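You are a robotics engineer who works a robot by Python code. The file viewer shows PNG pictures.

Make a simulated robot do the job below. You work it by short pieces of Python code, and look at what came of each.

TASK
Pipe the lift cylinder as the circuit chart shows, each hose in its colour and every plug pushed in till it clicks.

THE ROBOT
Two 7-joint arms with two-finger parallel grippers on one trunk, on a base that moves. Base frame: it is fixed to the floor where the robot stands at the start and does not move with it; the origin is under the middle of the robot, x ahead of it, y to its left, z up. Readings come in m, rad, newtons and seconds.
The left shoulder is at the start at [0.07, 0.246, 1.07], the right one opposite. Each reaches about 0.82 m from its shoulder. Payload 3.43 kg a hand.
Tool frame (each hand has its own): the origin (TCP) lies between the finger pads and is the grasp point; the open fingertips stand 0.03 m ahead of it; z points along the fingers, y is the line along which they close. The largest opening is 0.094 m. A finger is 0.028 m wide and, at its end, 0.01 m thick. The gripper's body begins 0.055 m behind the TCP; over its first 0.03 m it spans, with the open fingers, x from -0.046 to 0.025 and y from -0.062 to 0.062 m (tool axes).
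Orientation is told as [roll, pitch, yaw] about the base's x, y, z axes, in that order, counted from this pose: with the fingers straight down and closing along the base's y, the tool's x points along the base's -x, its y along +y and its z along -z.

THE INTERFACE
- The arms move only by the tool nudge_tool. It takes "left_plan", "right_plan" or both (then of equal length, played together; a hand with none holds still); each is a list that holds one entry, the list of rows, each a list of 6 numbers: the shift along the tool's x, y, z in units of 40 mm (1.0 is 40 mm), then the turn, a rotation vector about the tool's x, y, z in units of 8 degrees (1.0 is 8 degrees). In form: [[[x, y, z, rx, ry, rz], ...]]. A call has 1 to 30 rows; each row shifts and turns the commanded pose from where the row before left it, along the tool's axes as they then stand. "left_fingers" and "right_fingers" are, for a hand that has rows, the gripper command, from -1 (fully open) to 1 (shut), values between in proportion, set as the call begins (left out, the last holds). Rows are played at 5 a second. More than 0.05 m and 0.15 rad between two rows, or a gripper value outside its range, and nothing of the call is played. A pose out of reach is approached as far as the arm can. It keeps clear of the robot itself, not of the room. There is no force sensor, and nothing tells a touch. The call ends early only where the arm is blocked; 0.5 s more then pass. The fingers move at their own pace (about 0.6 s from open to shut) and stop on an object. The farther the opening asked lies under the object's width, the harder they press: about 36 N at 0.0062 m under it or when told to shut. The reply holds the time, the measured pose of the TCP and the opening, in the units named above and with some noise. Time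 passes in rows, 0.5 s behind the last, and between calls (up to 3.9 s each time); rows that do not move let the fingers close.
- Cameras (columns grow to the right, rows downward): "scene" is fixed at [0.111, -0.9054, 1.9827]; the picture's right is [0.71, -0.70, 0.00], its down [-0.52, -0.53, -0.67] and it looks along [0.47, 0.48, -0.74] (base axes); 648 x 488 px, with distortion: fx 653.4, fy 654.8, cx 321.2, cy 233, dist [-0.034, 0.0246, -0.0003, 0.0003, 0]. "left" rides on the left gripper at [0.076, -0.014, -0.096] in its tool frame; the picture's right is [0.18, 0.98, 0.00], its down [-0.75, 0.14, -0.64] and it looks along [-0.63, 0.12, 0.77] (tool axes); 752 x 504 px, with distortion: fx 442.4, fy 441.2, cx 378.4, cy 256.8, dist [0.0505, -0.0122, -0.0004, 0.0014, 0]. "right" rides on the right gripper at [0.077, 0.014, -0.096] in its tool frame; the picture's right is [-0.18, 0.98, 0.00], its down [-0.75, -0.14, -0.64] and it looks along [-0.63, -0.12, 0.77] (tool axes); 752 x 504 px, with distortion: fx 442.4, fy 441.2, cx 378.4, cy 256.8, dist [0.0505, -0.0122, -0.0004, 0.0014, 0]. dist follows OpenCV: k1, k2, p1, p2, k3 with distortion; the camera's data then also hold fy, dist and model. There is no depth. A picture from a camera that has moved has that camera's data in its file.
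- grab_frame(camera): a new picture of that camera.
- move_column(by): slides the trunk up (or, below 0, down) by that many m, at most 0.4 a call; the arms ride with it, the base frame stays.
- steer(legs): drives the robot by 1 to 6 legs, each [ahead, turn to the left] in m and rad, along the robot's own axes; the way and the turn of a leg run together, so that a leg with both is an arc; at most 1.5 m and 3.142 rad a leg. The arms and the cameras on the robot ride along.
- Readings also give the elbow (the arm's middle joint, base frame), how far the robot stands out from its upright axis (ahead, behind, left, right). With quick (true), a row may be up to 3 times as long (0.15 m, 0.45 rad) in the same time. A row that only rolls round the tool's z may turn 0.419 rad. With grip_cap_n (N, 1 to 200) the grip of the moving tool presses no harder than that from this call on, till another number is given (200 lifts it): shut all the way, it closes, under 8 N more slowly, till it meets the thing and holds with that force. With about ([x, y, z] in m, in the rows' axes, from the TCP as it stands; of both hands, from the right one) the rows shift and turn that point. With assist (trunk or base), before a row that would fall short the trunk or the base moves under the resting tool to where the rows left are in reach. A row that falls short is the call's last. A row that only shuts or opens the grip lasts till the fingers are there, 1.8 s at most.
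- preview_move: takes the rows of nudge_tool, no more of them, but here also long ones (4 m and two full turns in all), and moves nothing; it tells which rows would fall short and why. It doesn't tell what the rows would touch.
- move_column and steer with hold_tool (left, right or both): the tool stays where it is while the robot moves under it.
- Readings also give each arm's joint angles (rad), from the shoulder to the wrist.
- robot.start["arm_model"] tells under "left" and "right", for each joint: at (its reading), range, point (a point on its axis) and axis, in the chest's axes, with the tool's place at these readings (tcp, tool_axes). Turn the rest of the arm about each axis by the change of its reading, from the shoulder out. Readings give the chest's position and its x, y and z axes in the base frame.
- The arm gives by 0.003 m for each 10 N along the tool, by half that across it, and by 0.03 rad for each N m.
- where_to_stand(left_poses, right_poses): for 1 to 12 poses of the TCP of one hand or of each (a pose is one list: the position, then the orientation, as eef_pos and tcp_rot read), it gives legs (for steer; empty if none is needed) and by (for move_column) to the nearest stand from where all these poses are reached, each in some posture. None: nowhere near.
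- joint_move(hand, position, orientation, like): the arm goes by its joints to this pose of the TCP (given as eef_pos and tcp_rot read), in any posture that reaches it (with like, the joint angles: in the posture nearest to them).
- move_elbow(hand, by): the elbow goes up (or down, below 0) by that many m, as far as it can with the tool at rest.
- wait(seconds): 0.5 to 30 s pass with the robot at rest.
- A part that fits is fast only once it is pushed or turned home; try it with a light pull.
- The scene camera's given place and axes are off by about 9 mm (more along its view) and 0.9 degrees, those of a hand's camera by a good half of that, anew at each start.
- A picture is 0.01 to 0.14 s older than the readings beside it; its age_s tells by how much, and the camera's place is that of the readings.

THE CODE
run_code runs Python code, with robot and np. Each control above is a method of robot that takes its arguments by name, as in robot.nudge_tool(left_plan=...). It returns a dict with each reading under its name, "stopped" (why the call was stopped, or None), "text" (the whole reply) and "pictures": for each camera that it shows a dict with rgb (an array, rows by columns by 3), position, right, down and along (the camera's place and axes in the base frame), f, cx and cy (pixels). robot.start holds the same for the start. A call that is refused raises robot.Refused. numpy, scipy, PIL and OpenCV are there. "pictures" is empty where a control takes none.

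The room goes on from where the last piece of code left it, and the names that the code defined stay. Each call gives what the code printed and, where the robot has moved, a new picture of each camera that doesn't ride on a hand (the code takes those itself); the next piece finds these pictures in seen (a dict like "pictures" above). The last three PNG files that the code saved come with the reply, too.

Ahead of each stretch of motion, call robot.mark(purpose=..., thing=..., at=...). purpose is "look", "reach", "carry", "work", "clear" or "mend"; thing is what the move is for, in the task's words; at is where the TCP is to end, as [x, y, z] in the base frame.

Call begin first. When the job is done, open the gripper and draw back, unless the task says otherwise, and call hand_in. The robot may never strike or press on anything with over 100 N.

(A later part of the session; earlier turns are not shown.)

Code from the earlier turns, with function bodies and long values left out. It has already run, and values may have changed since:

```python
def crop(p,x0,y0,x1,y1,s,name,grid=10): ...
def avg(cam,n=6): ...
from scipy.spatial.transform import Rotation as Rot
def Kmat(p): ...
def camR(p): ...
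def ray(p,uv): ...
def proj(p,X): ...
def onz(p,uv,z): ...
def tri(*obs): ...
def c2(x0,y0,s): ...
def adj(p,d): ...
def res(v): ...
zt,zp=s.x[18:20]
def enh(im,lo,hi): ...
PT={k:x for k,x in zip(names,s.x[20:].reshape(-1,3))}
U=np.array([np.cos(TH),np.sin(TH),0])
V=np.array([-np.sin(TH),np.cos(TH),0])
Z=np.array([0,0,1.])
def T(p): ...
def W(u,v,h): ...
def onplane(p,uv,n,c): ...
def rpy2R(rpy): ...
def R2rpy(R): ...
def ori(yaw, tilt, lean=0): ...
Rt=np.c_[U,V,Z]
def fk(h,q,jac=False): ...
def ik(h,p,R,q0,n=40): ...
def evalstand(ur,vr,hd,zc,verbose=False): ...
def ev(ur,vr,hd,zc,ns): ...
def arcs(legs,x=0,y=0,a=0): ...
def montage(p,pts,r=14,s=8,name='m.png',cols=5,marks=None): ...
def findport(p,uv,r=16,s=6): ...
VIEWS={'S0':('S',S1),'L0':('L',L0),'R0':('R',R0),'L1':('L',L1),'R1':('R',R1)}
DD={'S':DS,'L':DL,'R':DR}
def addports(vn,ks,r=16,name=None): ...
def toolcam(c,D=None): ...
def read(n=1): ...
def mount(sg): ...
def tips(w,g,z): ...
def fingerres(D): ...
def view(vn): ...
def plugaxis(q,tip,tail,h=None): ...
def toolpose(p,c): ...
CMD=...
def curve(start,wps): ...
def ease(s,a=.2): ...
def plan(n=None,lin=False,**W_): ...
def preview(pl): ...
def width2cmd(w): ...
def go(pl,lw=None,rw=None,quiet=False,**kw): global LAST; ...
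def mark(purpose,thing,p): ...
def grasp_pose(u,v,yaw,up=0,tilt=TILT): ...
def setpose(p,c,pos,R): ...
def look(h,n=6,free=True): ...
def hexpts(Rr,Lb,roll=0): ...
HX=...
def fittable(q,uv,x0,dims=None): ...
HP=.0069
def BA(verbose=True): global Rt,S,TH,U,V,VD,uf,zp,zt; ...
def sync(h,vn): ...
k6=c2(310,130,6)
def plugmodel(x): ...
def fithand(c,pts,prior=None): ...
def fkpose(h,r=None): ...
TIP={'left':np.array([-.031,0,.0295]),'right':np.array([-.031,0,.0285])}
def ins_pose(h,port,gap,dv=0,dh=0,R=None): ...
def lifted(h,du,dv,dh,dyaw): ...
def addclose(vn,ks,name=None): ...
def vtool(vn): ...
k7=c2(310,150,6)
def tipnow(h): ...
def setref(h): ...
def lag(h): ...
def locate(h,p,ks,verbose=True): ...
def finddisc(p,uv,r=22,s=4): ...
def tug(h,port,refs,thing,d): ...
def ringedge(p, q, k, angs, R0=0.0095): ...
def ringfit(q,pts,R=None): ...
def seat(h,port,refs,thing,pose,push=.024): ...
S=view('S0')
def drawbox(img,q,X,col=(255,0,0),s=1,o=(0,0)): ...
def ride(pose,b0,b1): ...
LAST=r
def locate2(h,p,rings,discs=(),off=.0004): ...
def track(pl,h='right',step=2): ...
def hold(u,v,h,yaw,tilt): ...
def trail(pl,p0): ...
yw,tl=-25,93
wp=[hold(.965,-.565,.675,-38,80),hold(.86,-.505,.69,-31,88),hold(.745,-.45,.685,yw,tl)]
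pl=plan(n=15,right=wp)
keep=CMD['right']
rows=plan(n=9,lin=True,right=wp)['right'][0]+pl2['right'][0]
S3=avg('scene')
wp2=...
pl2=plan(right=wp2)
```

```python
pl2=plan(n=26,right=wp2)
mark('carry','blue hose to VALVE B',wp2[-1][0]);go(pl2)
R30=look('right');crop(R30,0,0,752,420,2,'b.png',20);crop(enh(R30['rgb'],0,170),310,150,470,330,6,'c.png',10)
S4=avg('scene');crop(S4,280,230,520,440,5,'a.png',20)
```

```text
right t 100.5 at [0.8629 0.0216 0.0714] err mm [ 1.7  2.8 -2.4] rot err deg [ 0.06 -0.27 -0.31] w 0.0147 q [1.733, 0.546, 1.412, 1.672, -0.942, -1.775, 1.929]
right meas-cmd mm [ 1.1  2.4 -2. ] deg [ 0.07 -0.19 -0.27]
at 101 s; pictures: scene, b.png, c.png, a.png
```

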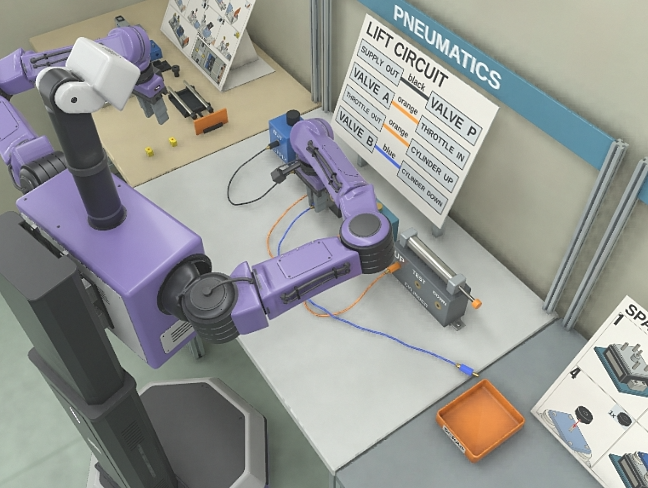

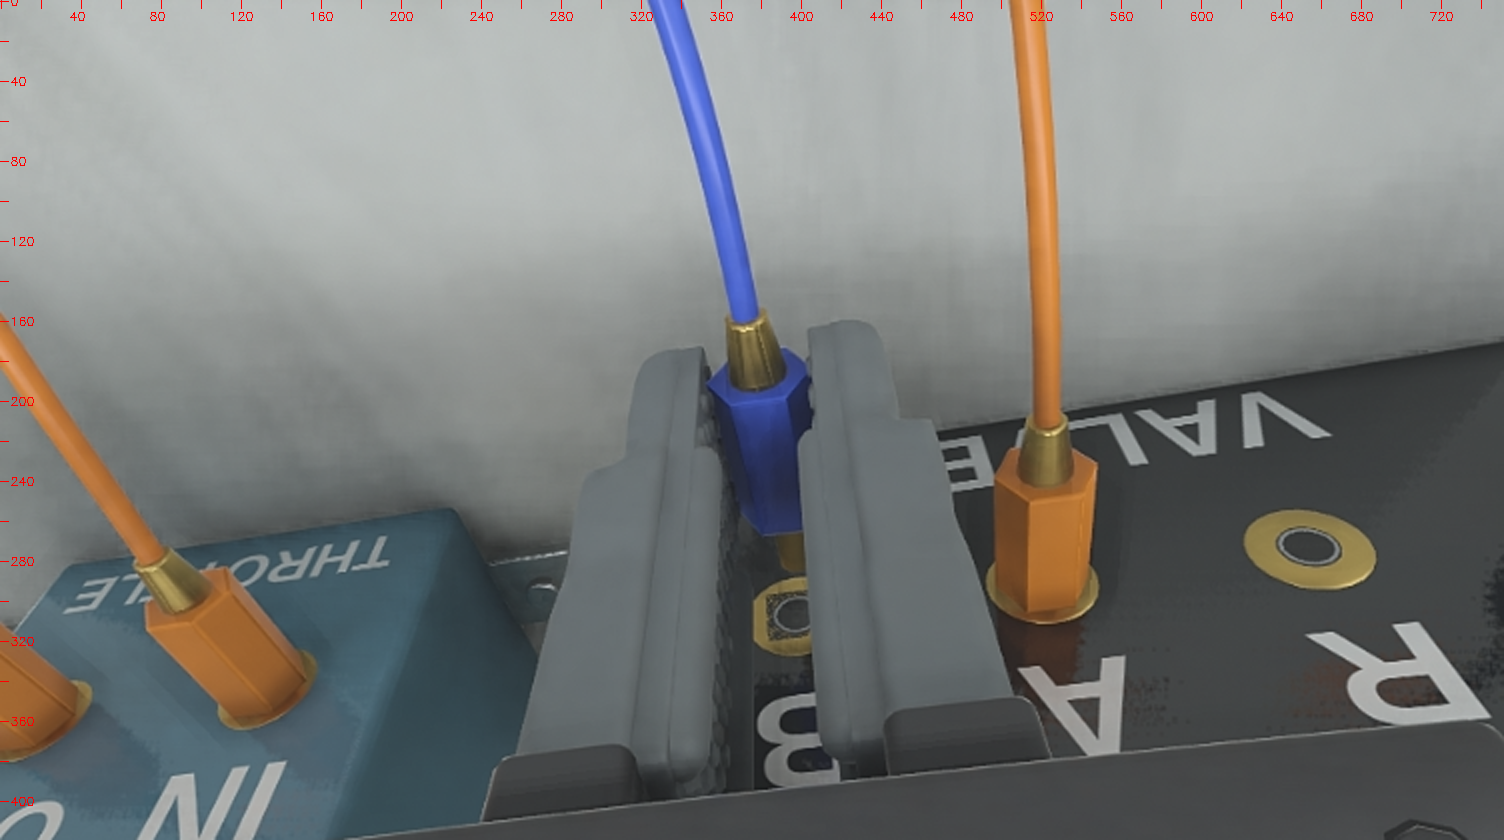

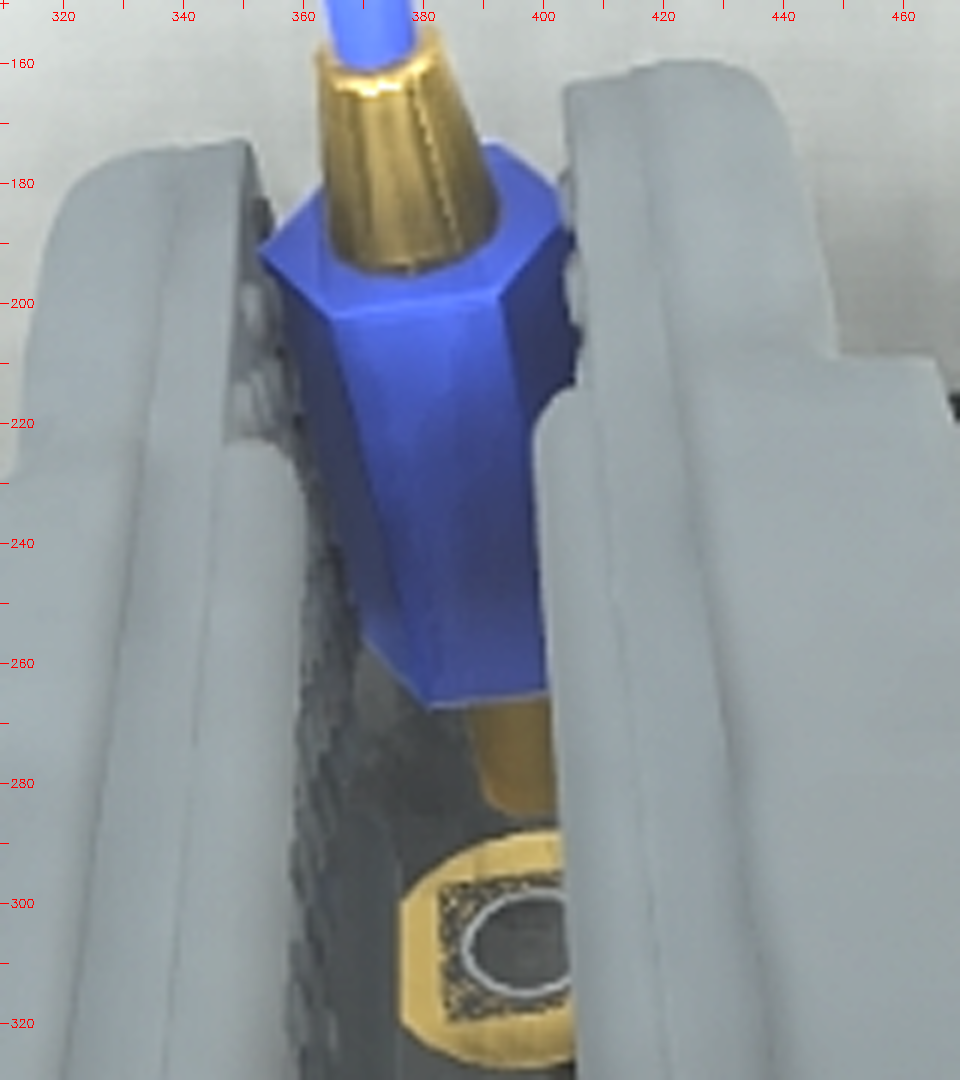

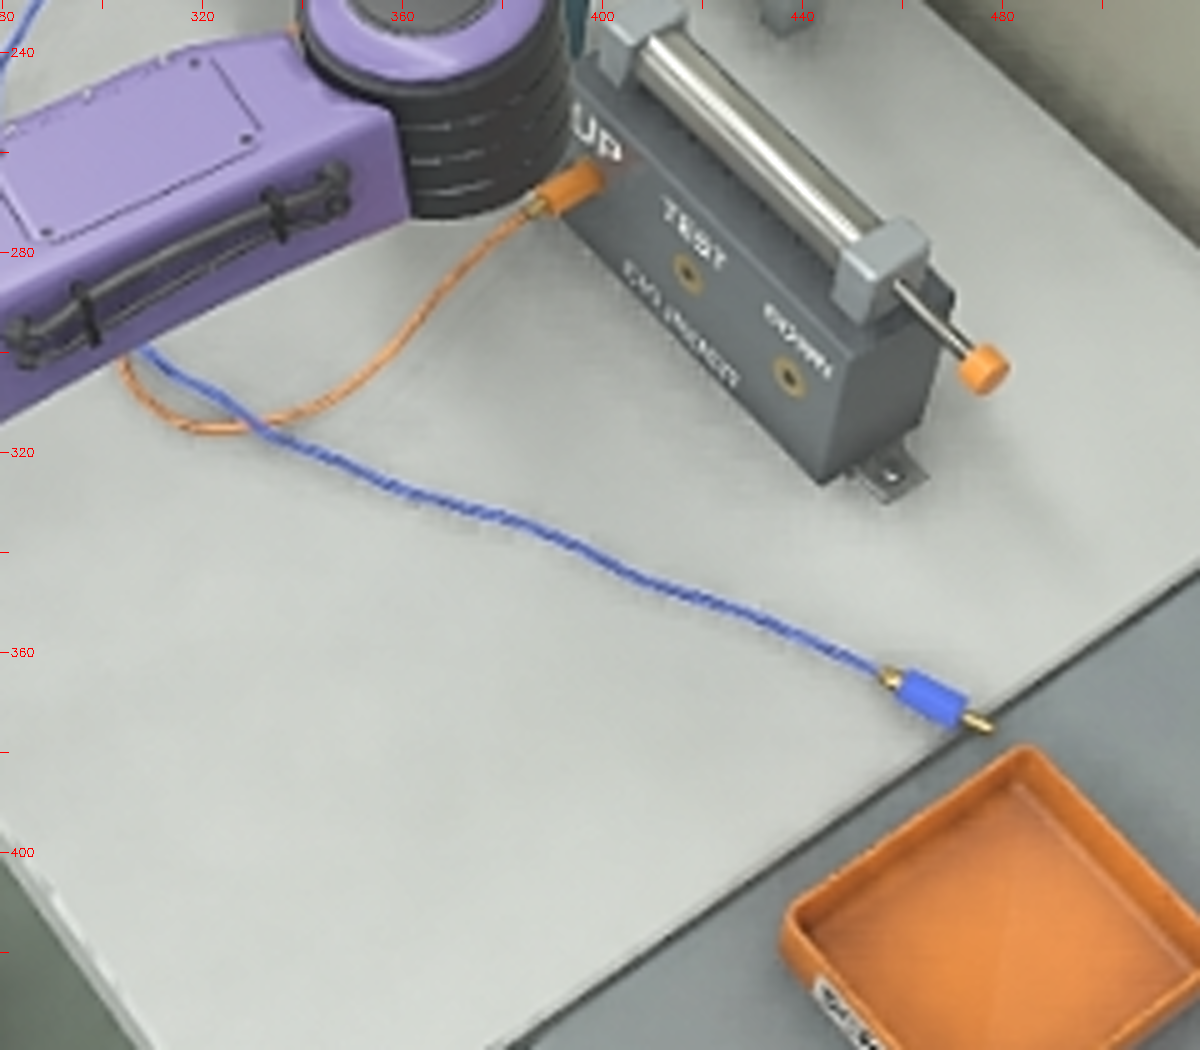

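```python
xb=fithand('R',{0:k7(258,249),1:k7(333,318),2:k7(499,299),5:k7(428,708)})
tp,tR=locate2('right',R30,{'B':list(range(85,125,4))+list(range(245,280,4)),'R':range(0,360,10)},['R']);print(T(PT['B']),T(tp),T(fkpose('right')[0]))
q=adj(setpose(R30,'R',tp,tR),DD['R']);print(proj(q,PT['B']),k7(531,945))
s4=c2(280,230,5);plugaxis(S,s4(997,730),s4(880,674))
```

```text
R centre [-0.0012  0.0001  0.0229] pitch,yaw,roll [ 0.2 -0.1  1.9] sd [0.0009 0.0002 0.0012 0.0176 0.0077 0.022 ] res 0.6 tip [-0.0282  0.      0.0244]
right {'B': 19, 'R': 36} ['R'] tip [0.8931 0.0211 0.0479] depth -10.7 e [-0.   0.1  0.2] cost 2.9
[0.9038 0.0189 0.0499] [0.8624 0.0212 0.0716] [0.8625 0.0243 0.073 ]
[398.2609 306.3984] (398.0833333333333, 307.08333333333337)
tip [ 0.883  -0.5236  0.0069] tail [ 0.8618 -0.4779  0.0069] len 0.0504 yaw -65.1
at 101 s; pictures: none, as the robot has not moved
```

```python
TIP['right']=np.array([-.029,0,.0251])
d=seat('right','B',['R'],'blue plug into VALVE B',(tp,tR),push=.0245)
R31=look('right');crop(enh(R31['rgb'],0,120),330,200,560,330,6,'b.png',10)
```

```text
right t 102.0 at [0.8791 0.0177 0.0739] err mm [-1.9 -1.2  0.4] rot err deg [-0.17  0.14  0.08] w 0.0147 q [1.731, 0.531, 1.408, 1.6, -0.93, -1.782, 1.869]
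right tip cmd [0.9113 0.0189 0.0499] depth mm 7.5 fk lag mm [-0.3 -0.2 -1.2]
right meas-cmd mm [-1.6 -0.5  1.3] deg [-0.16  0.09  0.08]
right seen ['R'] tip [0.9088 0.0184 0.0504] depth mm 5.0 e mm [-0.  -1.  -0.1]
right t 103.2 at [0.888  0.0203 0.0748] err mm [-10.    1.4   1.3] rot err deg [-0.46  0.82  0.07] w 0.0147 q [1.719, 0.508, 1.421, 1.532, -0.908, -1.808, 1.836]
right tip cmd [0.9283 0.0189 0.0499] depth mm 24.5 fk lag mm [-5.3  0.9  0.5]
right meas-cmd mm [-10.    0.2   1.2] deg [-0.43  0.88  0.02]
right seen ['R'] tip [0.918  0.0185 0.0504] depth mm 14.2 e mm [-0.4 -0.1  0.3]
right meas-cmd mm [-10.    0.2   1.2] deg [-0.43  0.88  0.02]
at 103 s; pictures: scene, a.png, b.png
```

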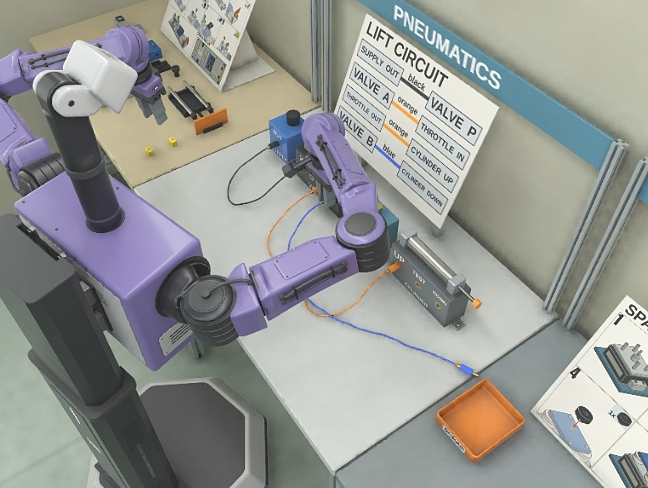

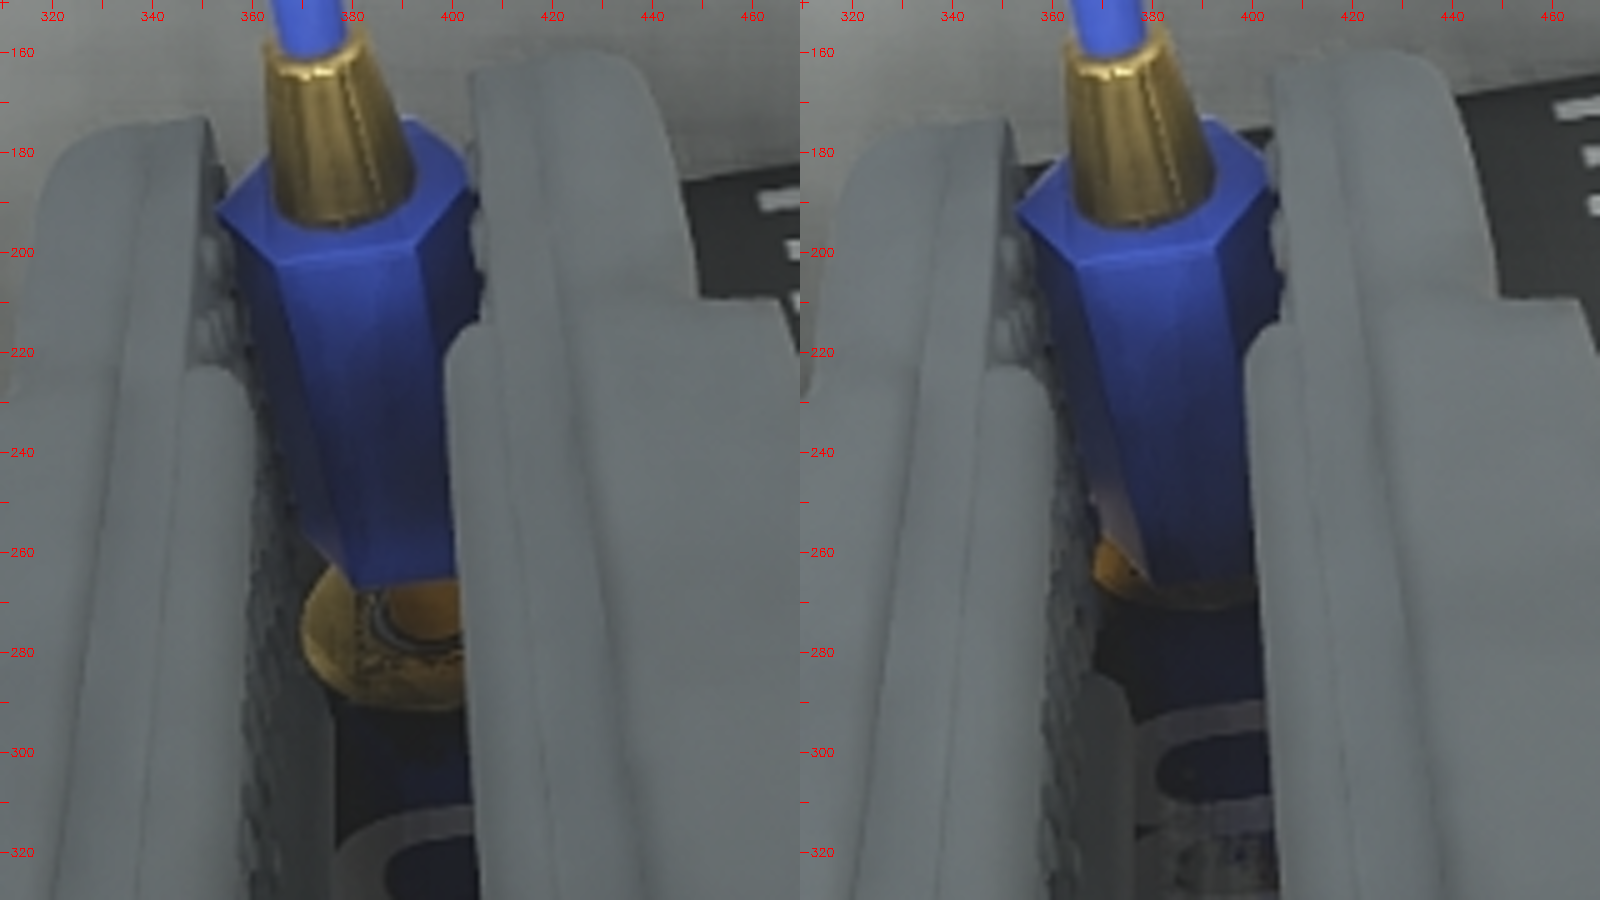

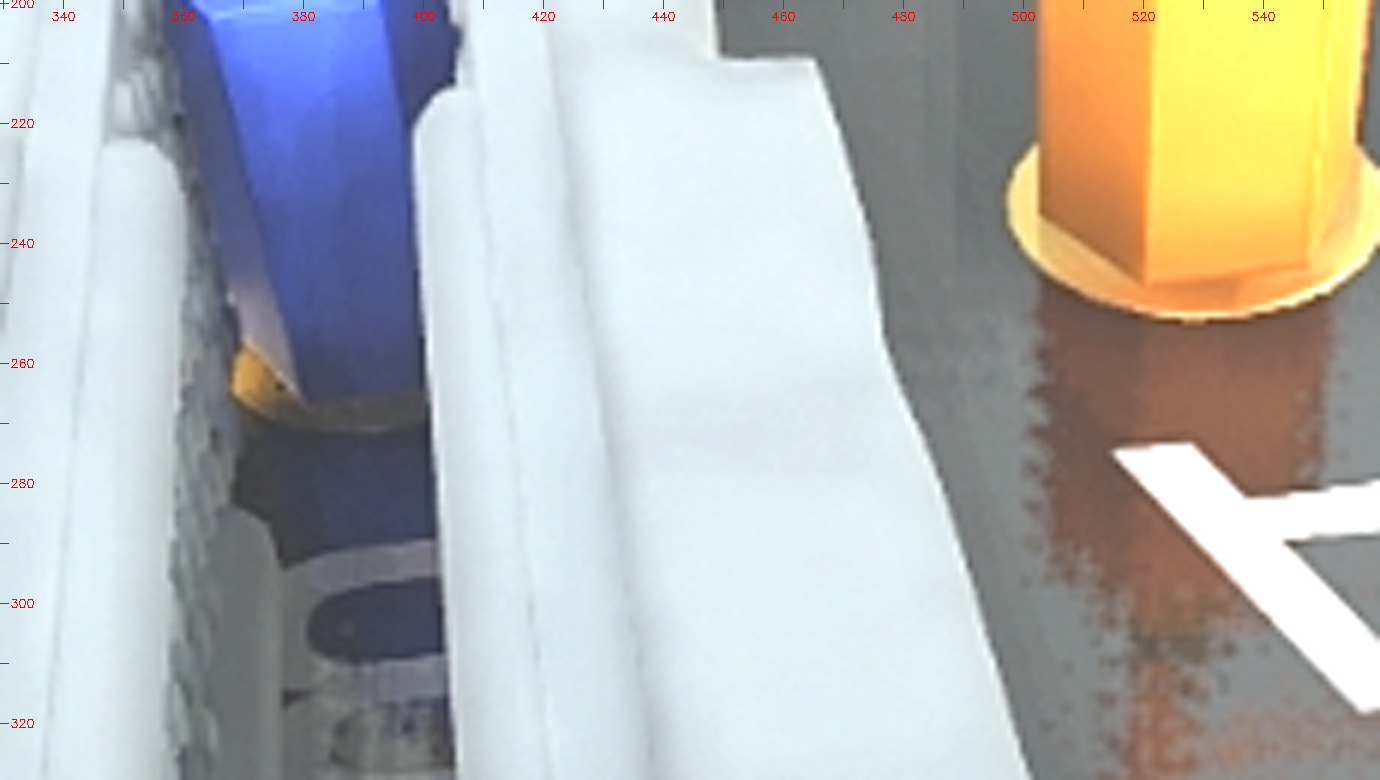

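```python
d2=tug('right','B',['R'],'plug in VALVE B',d)
S5=avg('scene',10);crop(S5,425,290,535,420,9,'a.png',10)
```

```text
right t 104.2 at [0.8886 0.0193 0.0746] err mm [4.7 0.4 1.1] rot err deg [-0.29 -0.44 -0.04] w 0.0147 q [1.735, 0.525, 1.412, 1.58, -0.932, -1.787, 1.857]
right tip cmd [0.9142 0.0189 0.0499] depth mm 10.4 fk lag mm [3.3 0.3 3. ]
right meas-cmd mm [ 4.2 -0.3  0.6] deg [-0.24 -0.36 -0.04]
right seen ['R'] tip [0.9182 0.0185 0.0504] depth mm 14.4 e mm [-0.  -0.4 -0. ]
at 104 s; pictures: scene, b.png, a.png
```

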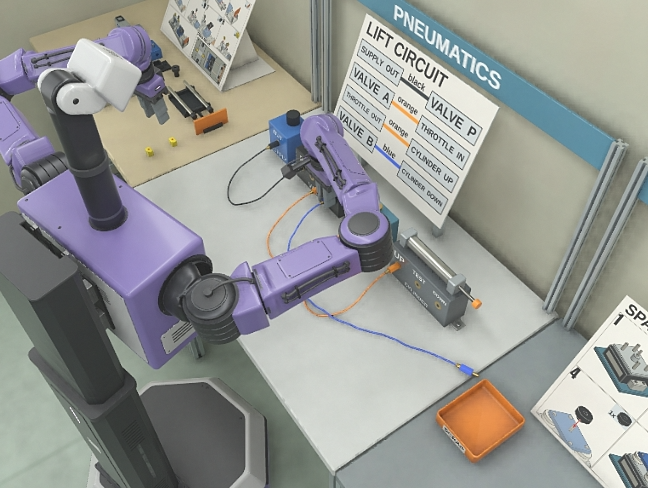

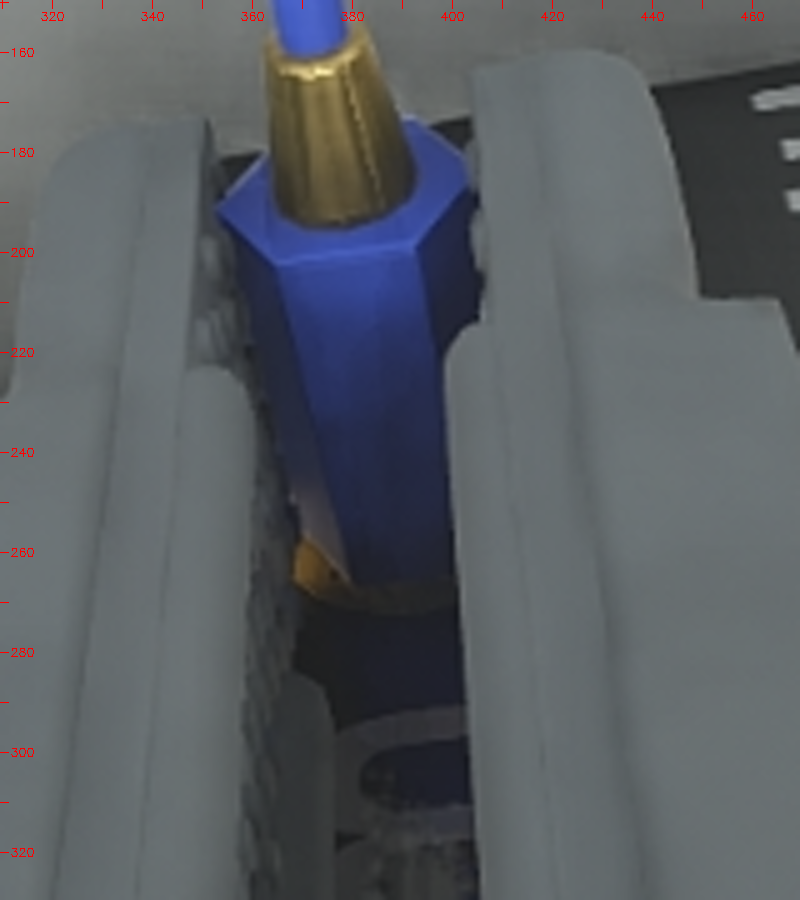

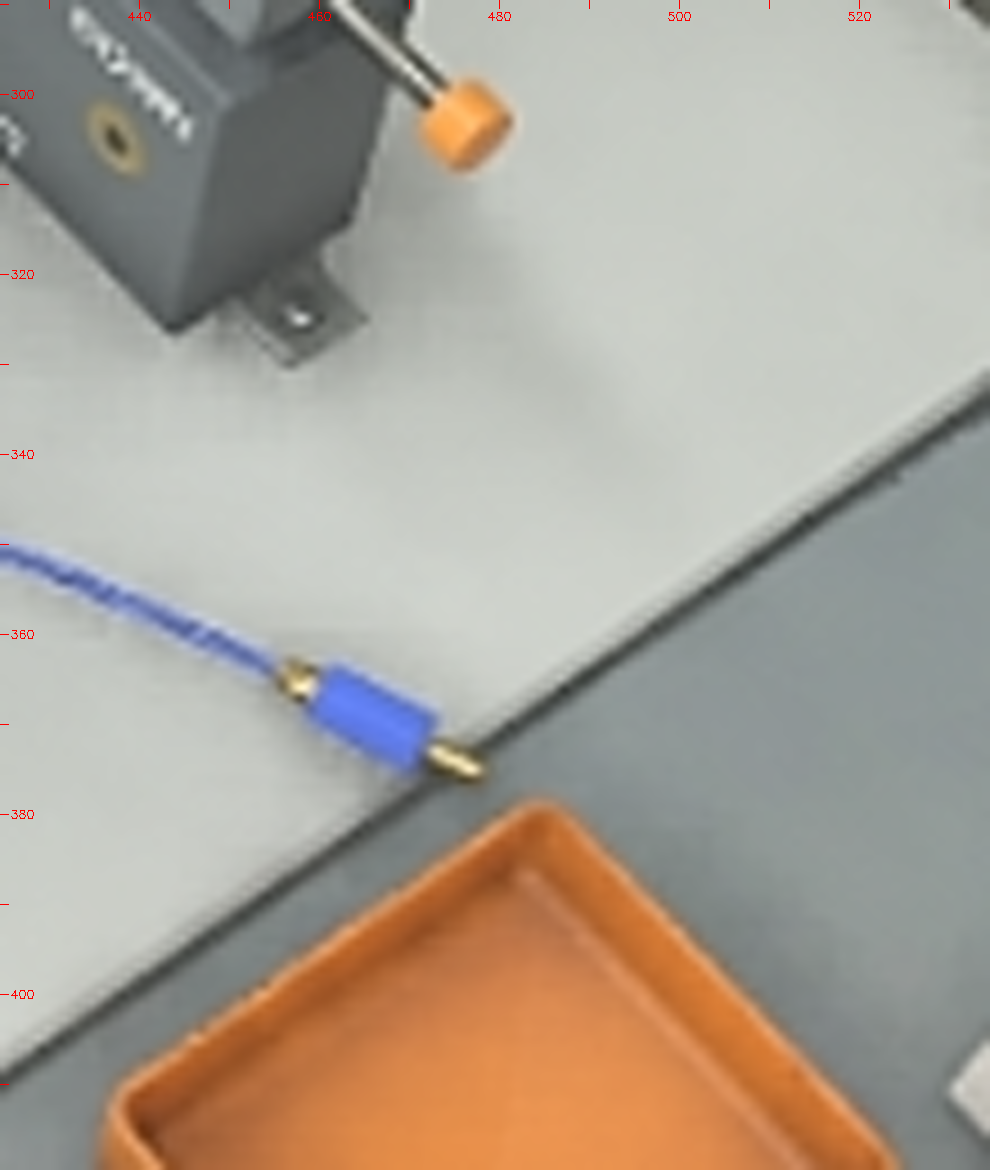

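```python
s5=c2(425,290,9);a,b=plugaxis(S,s5(487,772),s5(278,675));cc=T(onz(S,s5(372,718),zt+HP));print(cc)
print('tray rim corner',T(tri((S,s5(540,803)),(view('R26'),(166,377)))[0]),T(tri((S,s5(112,1100)),(view('R1'),(191,200)))[0]))
g0=ins_pose('right','B',-.0144)
mark('clear','plug in VALVE B',g0[0])
go(plan(n=2,right=[g0]),rw=.027)
TILT=8
def leaned(pose,cw,yaw,deg):
    ax=np.cos(np.radians(yaw))*U+np.sin(np.radians(yaw))*V;Rl=Rot.from_rotvec(ax*np.radians(deg)).as_matrix();return cw+Rl@(pose[0]-cw),Rl@pose[1]
g=leaned(grasp_pose(cc[0],cc[1],-65,0),W(cc[0],cc[1],HP),-65,4);print('fingers point',g[1][:,2]@Rt)
gr=(g[0]+.055*Z,g[1])
pl=plan(right=[lifted('right',-.01,0,.04,0),(W(.81,-.2,.14),ori(-25,6)),(W(.83,-.42,.125),ori(-55,8,3)),gr]);preview(pl)
print(robot.preview_move(right_plan=[pl['right'][0]+[[float(x) for x in np.r_[gr[1].T@(-.055*Z)/.04,0,0,0]]]])['text'])
mark('reach','second blue plug',gr[0]);go(pl)
R32=look('right');crop(R32,0,0,752,504,2,'b.png',20);crop(R32,335,50,435,200,8,'c.png')
```

```text
tip [ 0.8829 -0.5228  0.0069] tail [ 0.8613 -0.478   0.0069] len 0.0497 yaw -64.3
[ 0.8711 -0.4982  0.0069]
tray rim corner [ 0.8844 -0.5353  0.0101] [ 0.7352 -0.549   0.0496]
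right t 105.1 at [0.8882 0.0199 0.0728] err mm [ 0.3  1.  -0.7] rot err deg [0.06 0.02 0.03] w 0.0276 q [1.73, 0.524, 1.412, 1.569, -0.929, -1.78, 1.847]
fingers point [ 0.1214 -0.0969 -0.9879]
19 rows: every row is in reach
every row is in reach
right t 109.4 at [ 0.869  -0.4898  0.0889] err mm [2.9 1.9 1.3] rot err deg [-0.07  0.06  0.15] w 0.0276 q [2.135, 1.798, 1.175, 1.789, -1.103, -2.035, 2.066]
right meas-cmd mm [2.4 1.6 1.7] deg [-0.    0.06  0.14]
at 109 s; pictures: scene, b.png, c.png
```

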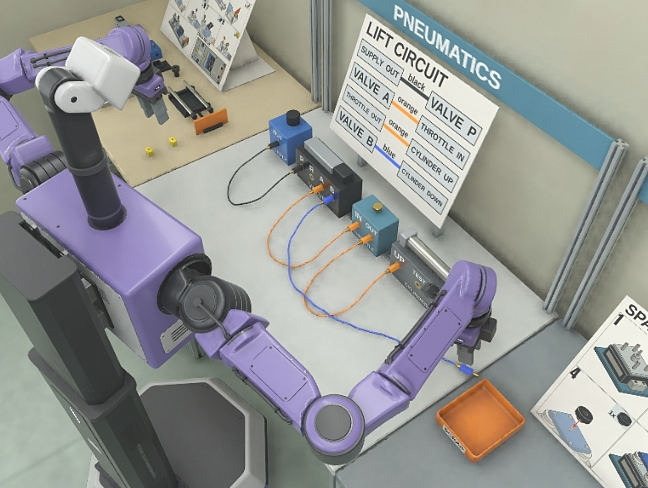

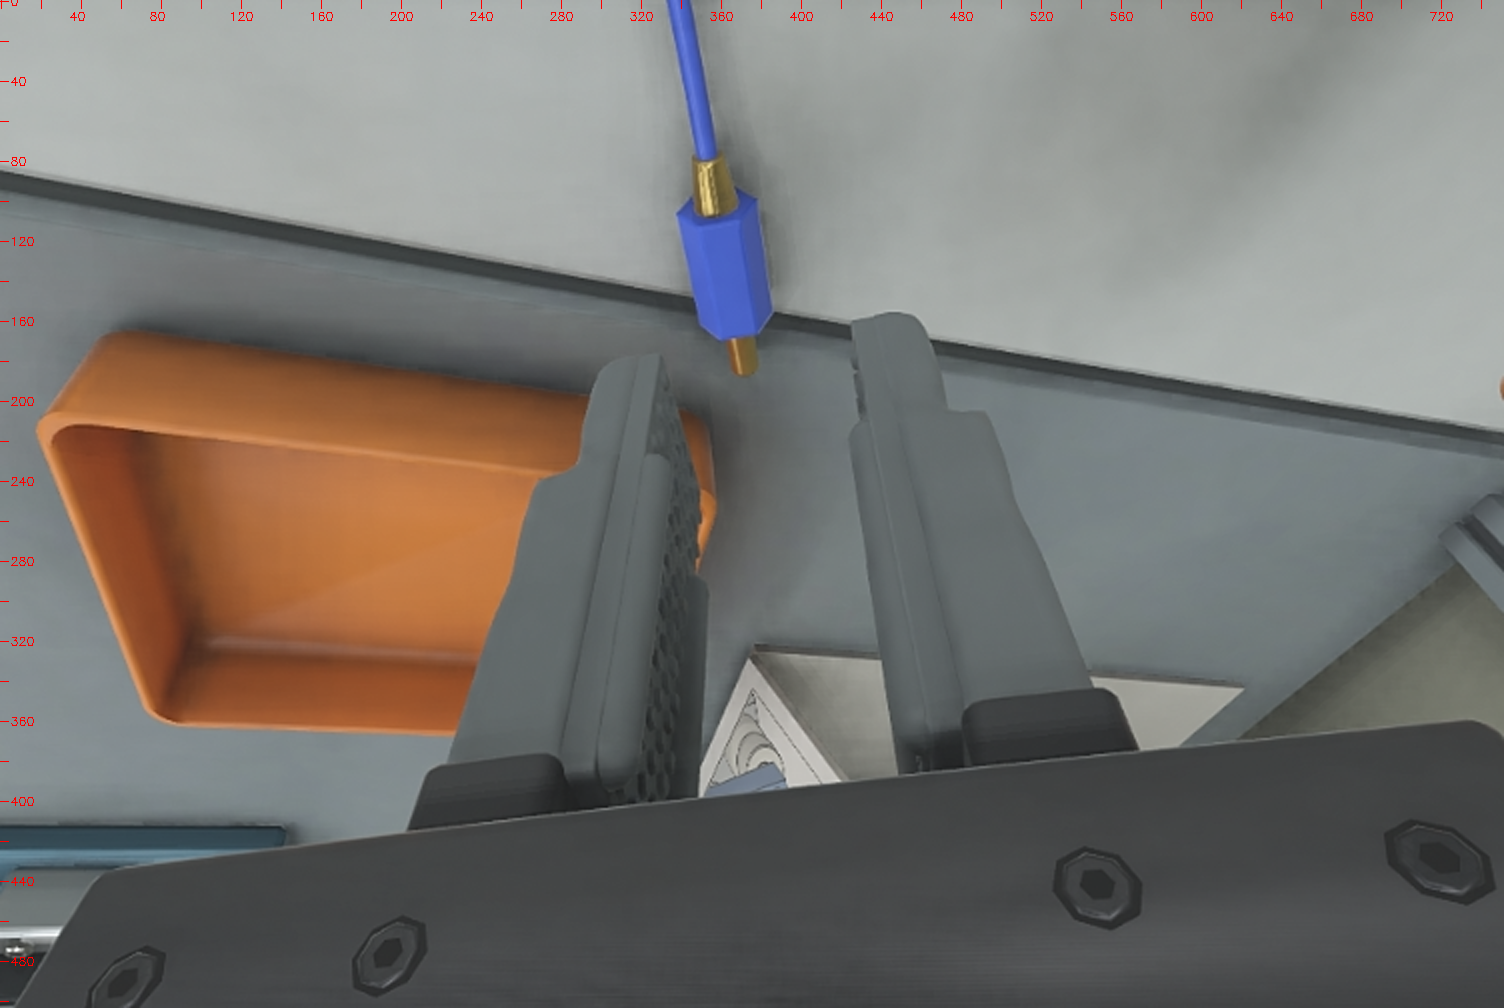

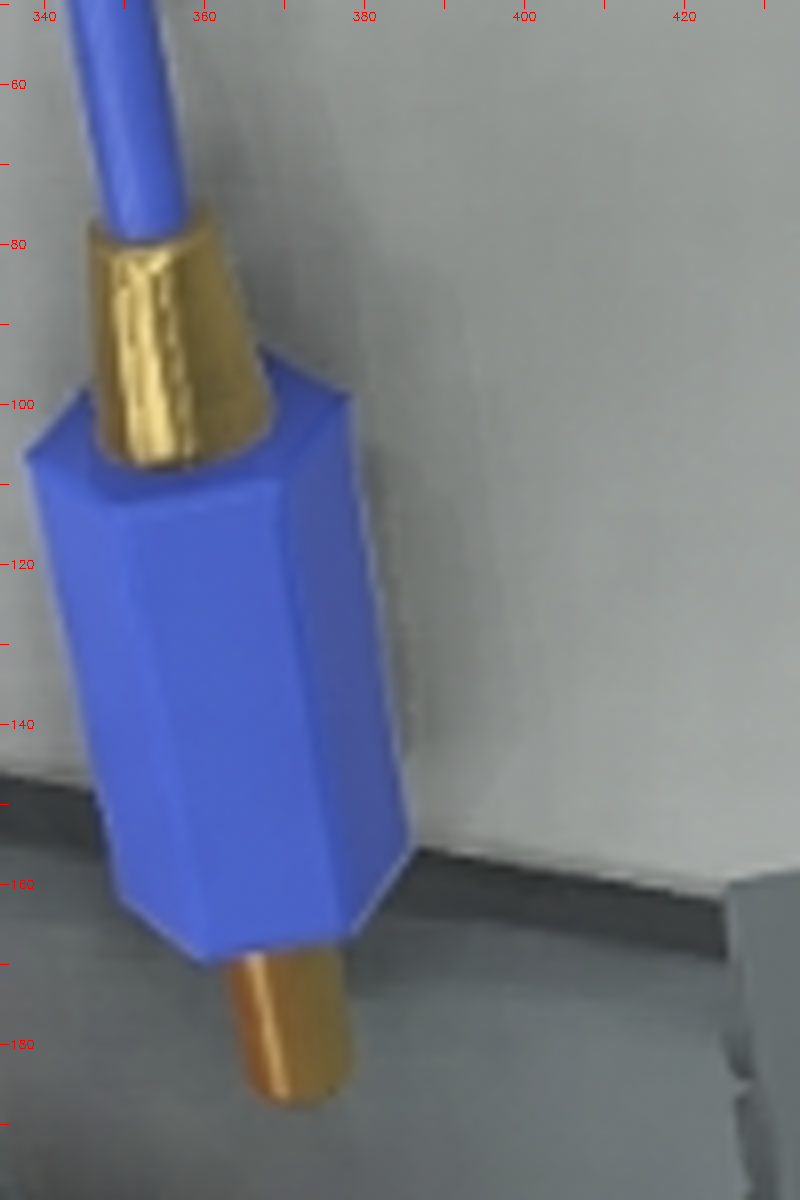

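```python
VIEWS['R32']=('R',R32);r6=c2(335,50,8);q=view('R32')
HX['R32']=np.array([r6(*p) for p in[(24,457),(120,506),(280,480),(353,398),(120,900),(202,965),(350,936),(415,848)]])
xr,e=fittable(q,HX['R32'],np.r_[.871,-.498,-1.13]);print(xr,np.degrees(xr[2]),e)
print('tray base',T(onz(q,(200,187),zt)),T(onz(q,(350,208),zt)),'rim',T(tri((S,s5(540,803)),(q,(357,252)))[0]),T(tri((S,s5(112,1100)),(q,(20,213)))[0]))
yw=np.degrees(xr[2]);g=leaned(grasp_pose(xr[0],xr[1],yw,.0003),W(xr[0],xr[1],HP),yw,4)
kn=W(.9325,-.436,.113);print('knob in tool',g[1].T@(kn-g[0]))
print('finger corners',[T(g[0]+g[1]@[sx*.014,sy*.028,.03]).round(4) for sx in(-1,1) for sy in(-1,1)])
sync('right','R32');pl=plan(n=5,right=[g]);preview(pl)
```

```text
[ 0.8702 -0.4981 -1.1817  0.008   0.0259] -67.70876070411582 0.6115946433399699
tray base [ 0.8057 -0.5439  0.    ] [ 0.8749 -0.5437  0.    ] rim [ 0.8752 -0.5424  0.031 ] [ 0.7511 -0.5421  0.0322]
knob in tool [ 0.0152  0.0884 -0.077 ]
finger corners [array([ 0.8483, -0.5179,  0.0032]), array([ 0.9   , -0.4967,  0.0072]), array([ 0.838 , -0.4921, -0.0006]), array([ 0.8897, -0.4709,  0.0033])]
5 rows: every row is in reach
at 109 s; pictures: scene
```

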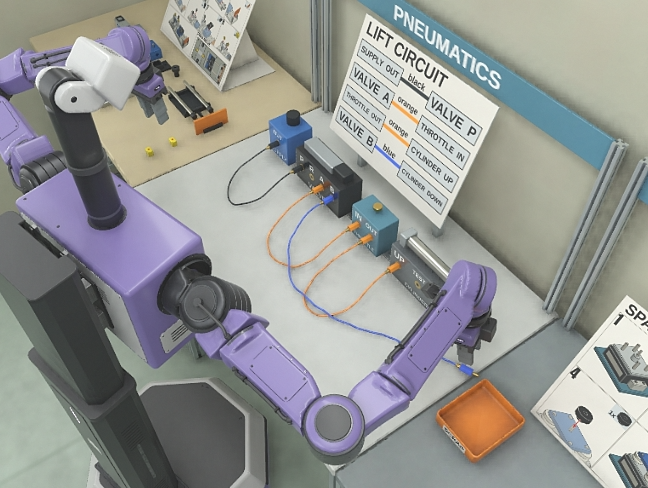

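```python
dv=np.array([np.cos(xr[2]),np.sin(xr[2])])*-.001
g=leaned(grasp_pose(xr[0]+dv[0],xr[1]+dv[1],yw,-.0003),W(xr[0],xr[1],HP),yw,2)
mark('reach','second blue plug',g[0]);go(plan(n=5,right=[g]))
R33=look('right');print(T(fkpose('right')[0]));crop(R33,310,130,470,310,6,'b.png',10)
```

```text
right t 110.7 at [ 0.8666 -0.4893  0.0319] err mm [ 0.6  0.8 -0.5] rot err deg [-0.19 -0.06  0.12] w 0.0274 q [2.082, 1.798, 1.063, 1.791, -1.227, -1.864, 2.056]
right meas-cmd mm [-0.3  0.2  0.3] deg [-0.15 -0.07  0.01]
[ 0.8672 -0.4861  0.0324]
at 111 s; pictures: scene, b.png
```

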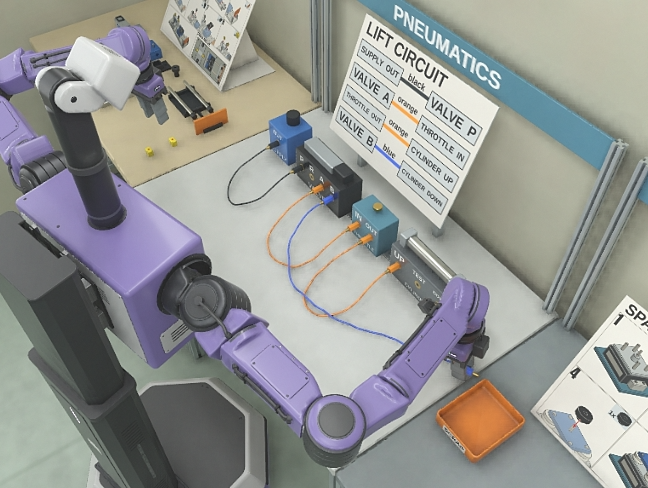

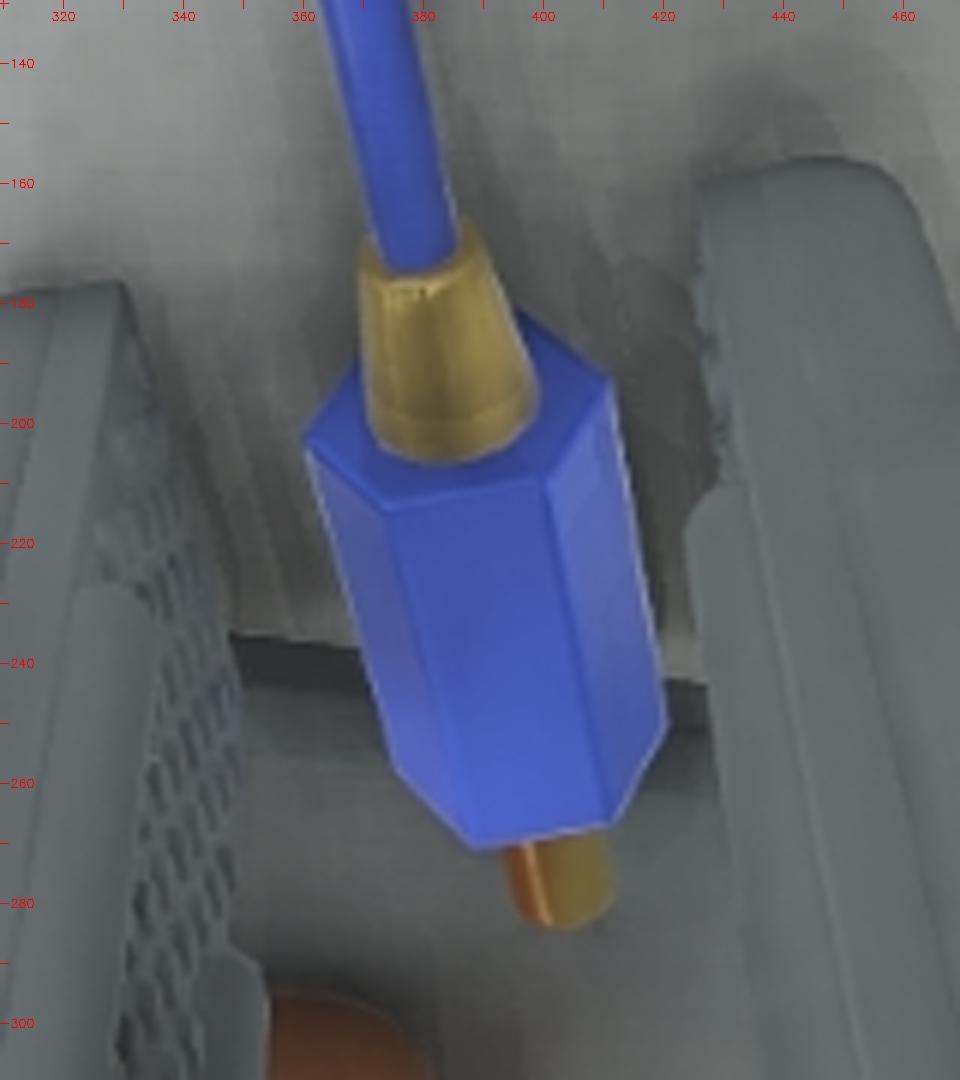

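```python
HX['R33']=np.array([k6(*p) for p in[(301,440),(386,509),(544,479),(613,380),(395,768),(472,850),(612,824),(669,726)]])
xb=fithand('R',dict(enumerate(HX['R33'])))
go(plan(n=2,right=[CMD['right']]),rw=0)
TIP['right']=np.array([-.0325,0,.029])
gr=ins_pose('right','DOWN',.012)
pl=plan(right=[lifted('right',-.02,.003,.025,5),(W(.825,-.415,.078),ori(-22,8)),gr]);preview(pl)
print('knob in tool, y:',[np.round(R.T@(kn-p),3).tolist() for p,R in pl['right'][1][::2]])
if .0135<LAST['right_width']<.016:
    mark('carry','blue hose to CYLINDER DOWN',gr[0]);go(pl)
    R34=look('right');crop(R34,0,0,752,420,2,'b.png',20);crop(enh(R34['rgb'],0,170),310,150,470,330,6,'c.png',10)
```

```text
R centre [-0.0066  0.0011  0.0269] pitch,yaw,roll [-0.3  0.2 -1.9] sd [0.0007 0.0001 0.001  0.0103 0.005  0.0126] res 2.7 tip [-0.0334  0.0012  0.0305]
right t 111.5 at [ 0.8662 -0.4891  0.0316] err mm [ 0.2  0.9 -0.8] rot err deg [-0.31  0.08 -0.02] w 0.0146 q [2.08, 1.798, 1.063, 1.789, -1.227, -1.864, 2.058]
12 rows: every row is in reach
knob in tool, y: [[0.01, 0.091, -0.072], [-0.024, 0.1, -0.042], [-0.069, 0.079, -0.028], [-0.103, 0.038, -0.021], [-0.112, -0.016, -0.02], [-0.086, -0.064, -0.027]]
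right t 114.5 at [ 0.8559 -0.3669  0.0734] err mm [ 0.3 -0.8 -0.7] rot err deg [ 0.11 -0.25  0.1 ] w 0.0146 q [2.157, 1.738, 1.07, 2.049, -1.084, -1.901, 1.197]
right meas-cmd mm [-0.2 -1.2 -0.2] deg [ 0.08 -0.17  0.09]
at 115 s; pictures: scene, b.png, c.png
```

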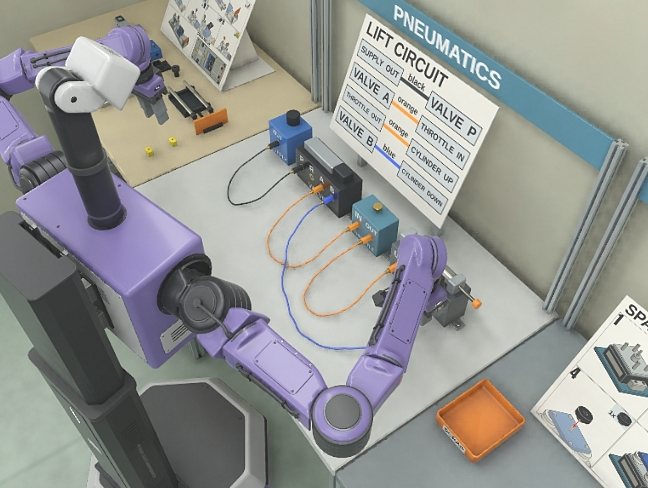

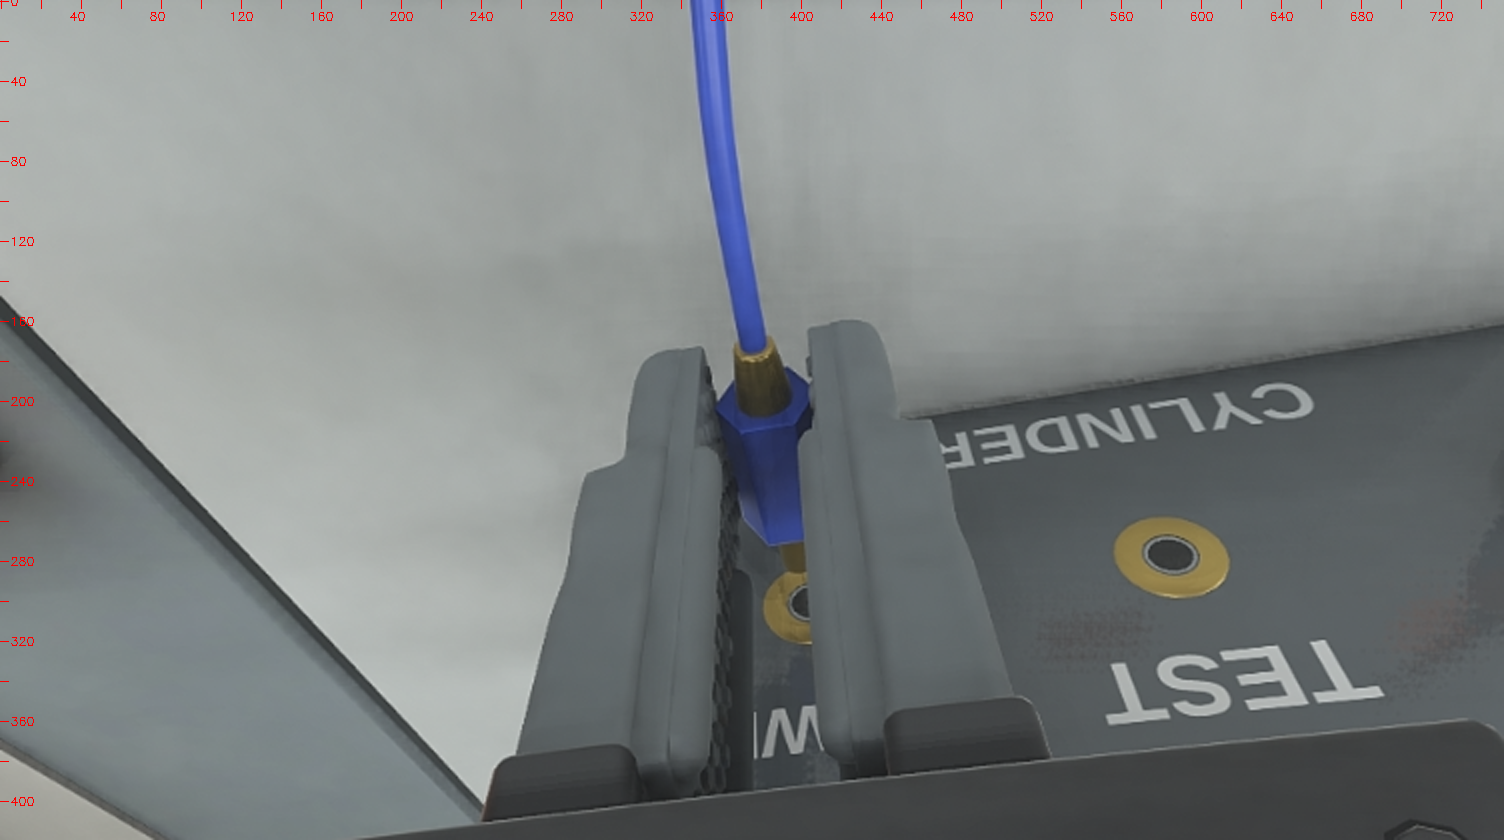

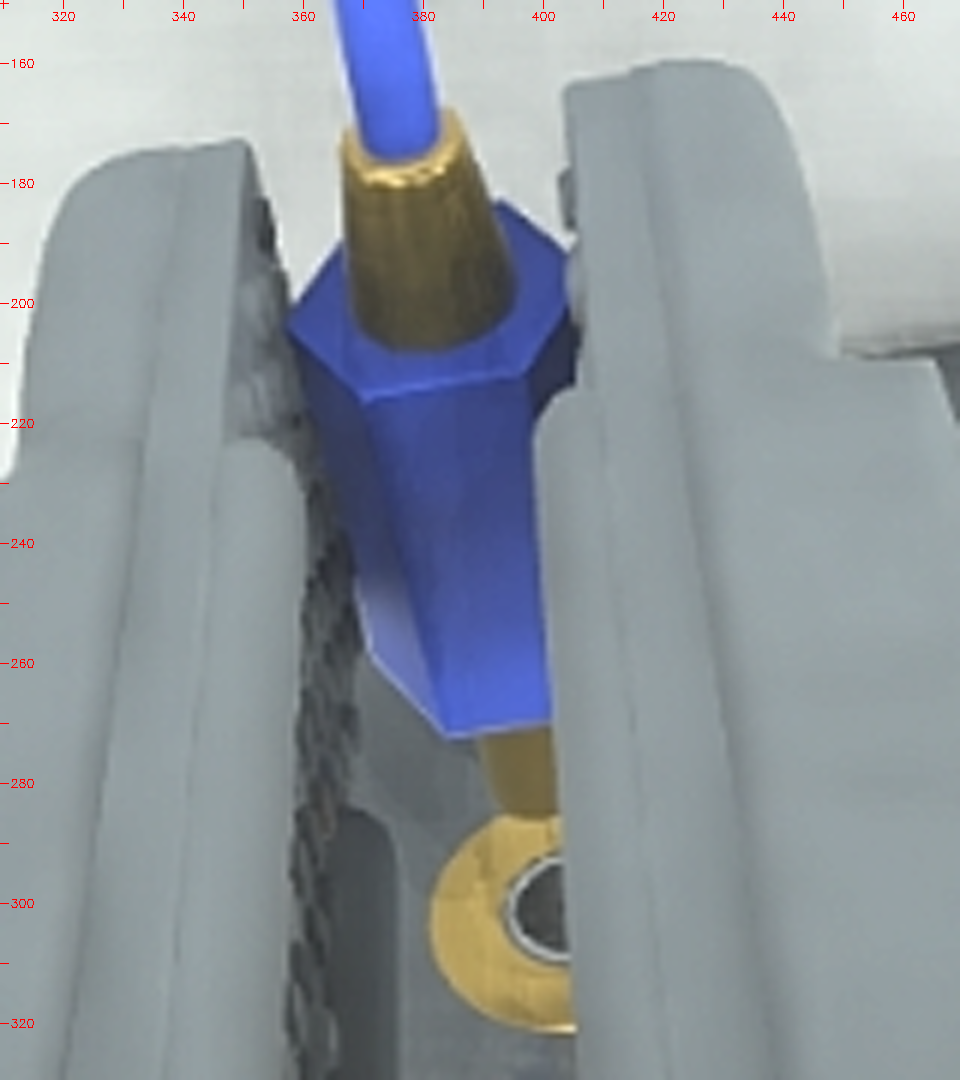

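```python
xb=fithand('R',{0:k7(286,322),1:k7(366,399),2:k7(522,373),4:k7(370,655),5:k7(446,738)})
fithand('R',{0:k7(273,272),1:k7(349,356),2:k7(510,335),4:k7(363,635),5:k7(438,714)})
VIEWS['R33']=('R',R33);x,e=fittable(view('R33'),HX['R33'],np.r_[.87,-.498,-1.18]);tp,tR=vtool('R33');cw=W(x[0],x[1],HP);print(x,e,tR.T@(cw+.027*(np.cos(x[2])*U+np.sin(x[2])*V)-tp))
tp,tR=locate2('right',R34,{'DOWN':range(110,240,5),'TEST':range(0,360,10)},['TEST']);print(T(PT['DOWN']))
```

```text
R centre [-0.007  -0.0001  0.0268] pitch,yaw,roll [-0.2 -0.8 -0.8] sd [0.001  0.0002 0.0014 0.0134 0.0064 0.0191] res 0.7 tip [-0.0337 -0.0005  0.0304]
R centre [-0.003   0.0002  0.024 ] pitch,yaw,roll [-1.5 -0.6  1.8] sd [0.0009 0.0002 0.0013 0.0132 0.0062 0.0185] res 1.1 tip [-0.0299 -0.0001  0.0271]
[ 0.8715 -0.4988 -1.1781  0.008   0.0259] 0.6950764628035131 [-0.0335  0.0012  0.0309]
right {'DOWN': 26, 'TEST': 36} ['TEST'] tip [ 0.8921 -0.3663  0.0499] depth -11.6 e [0.9 0.3 0.1] cost 0.9
[ 0.9038 -0.3661  0.0499]
at 115 s; pictures: none, as the robot has not moved
```

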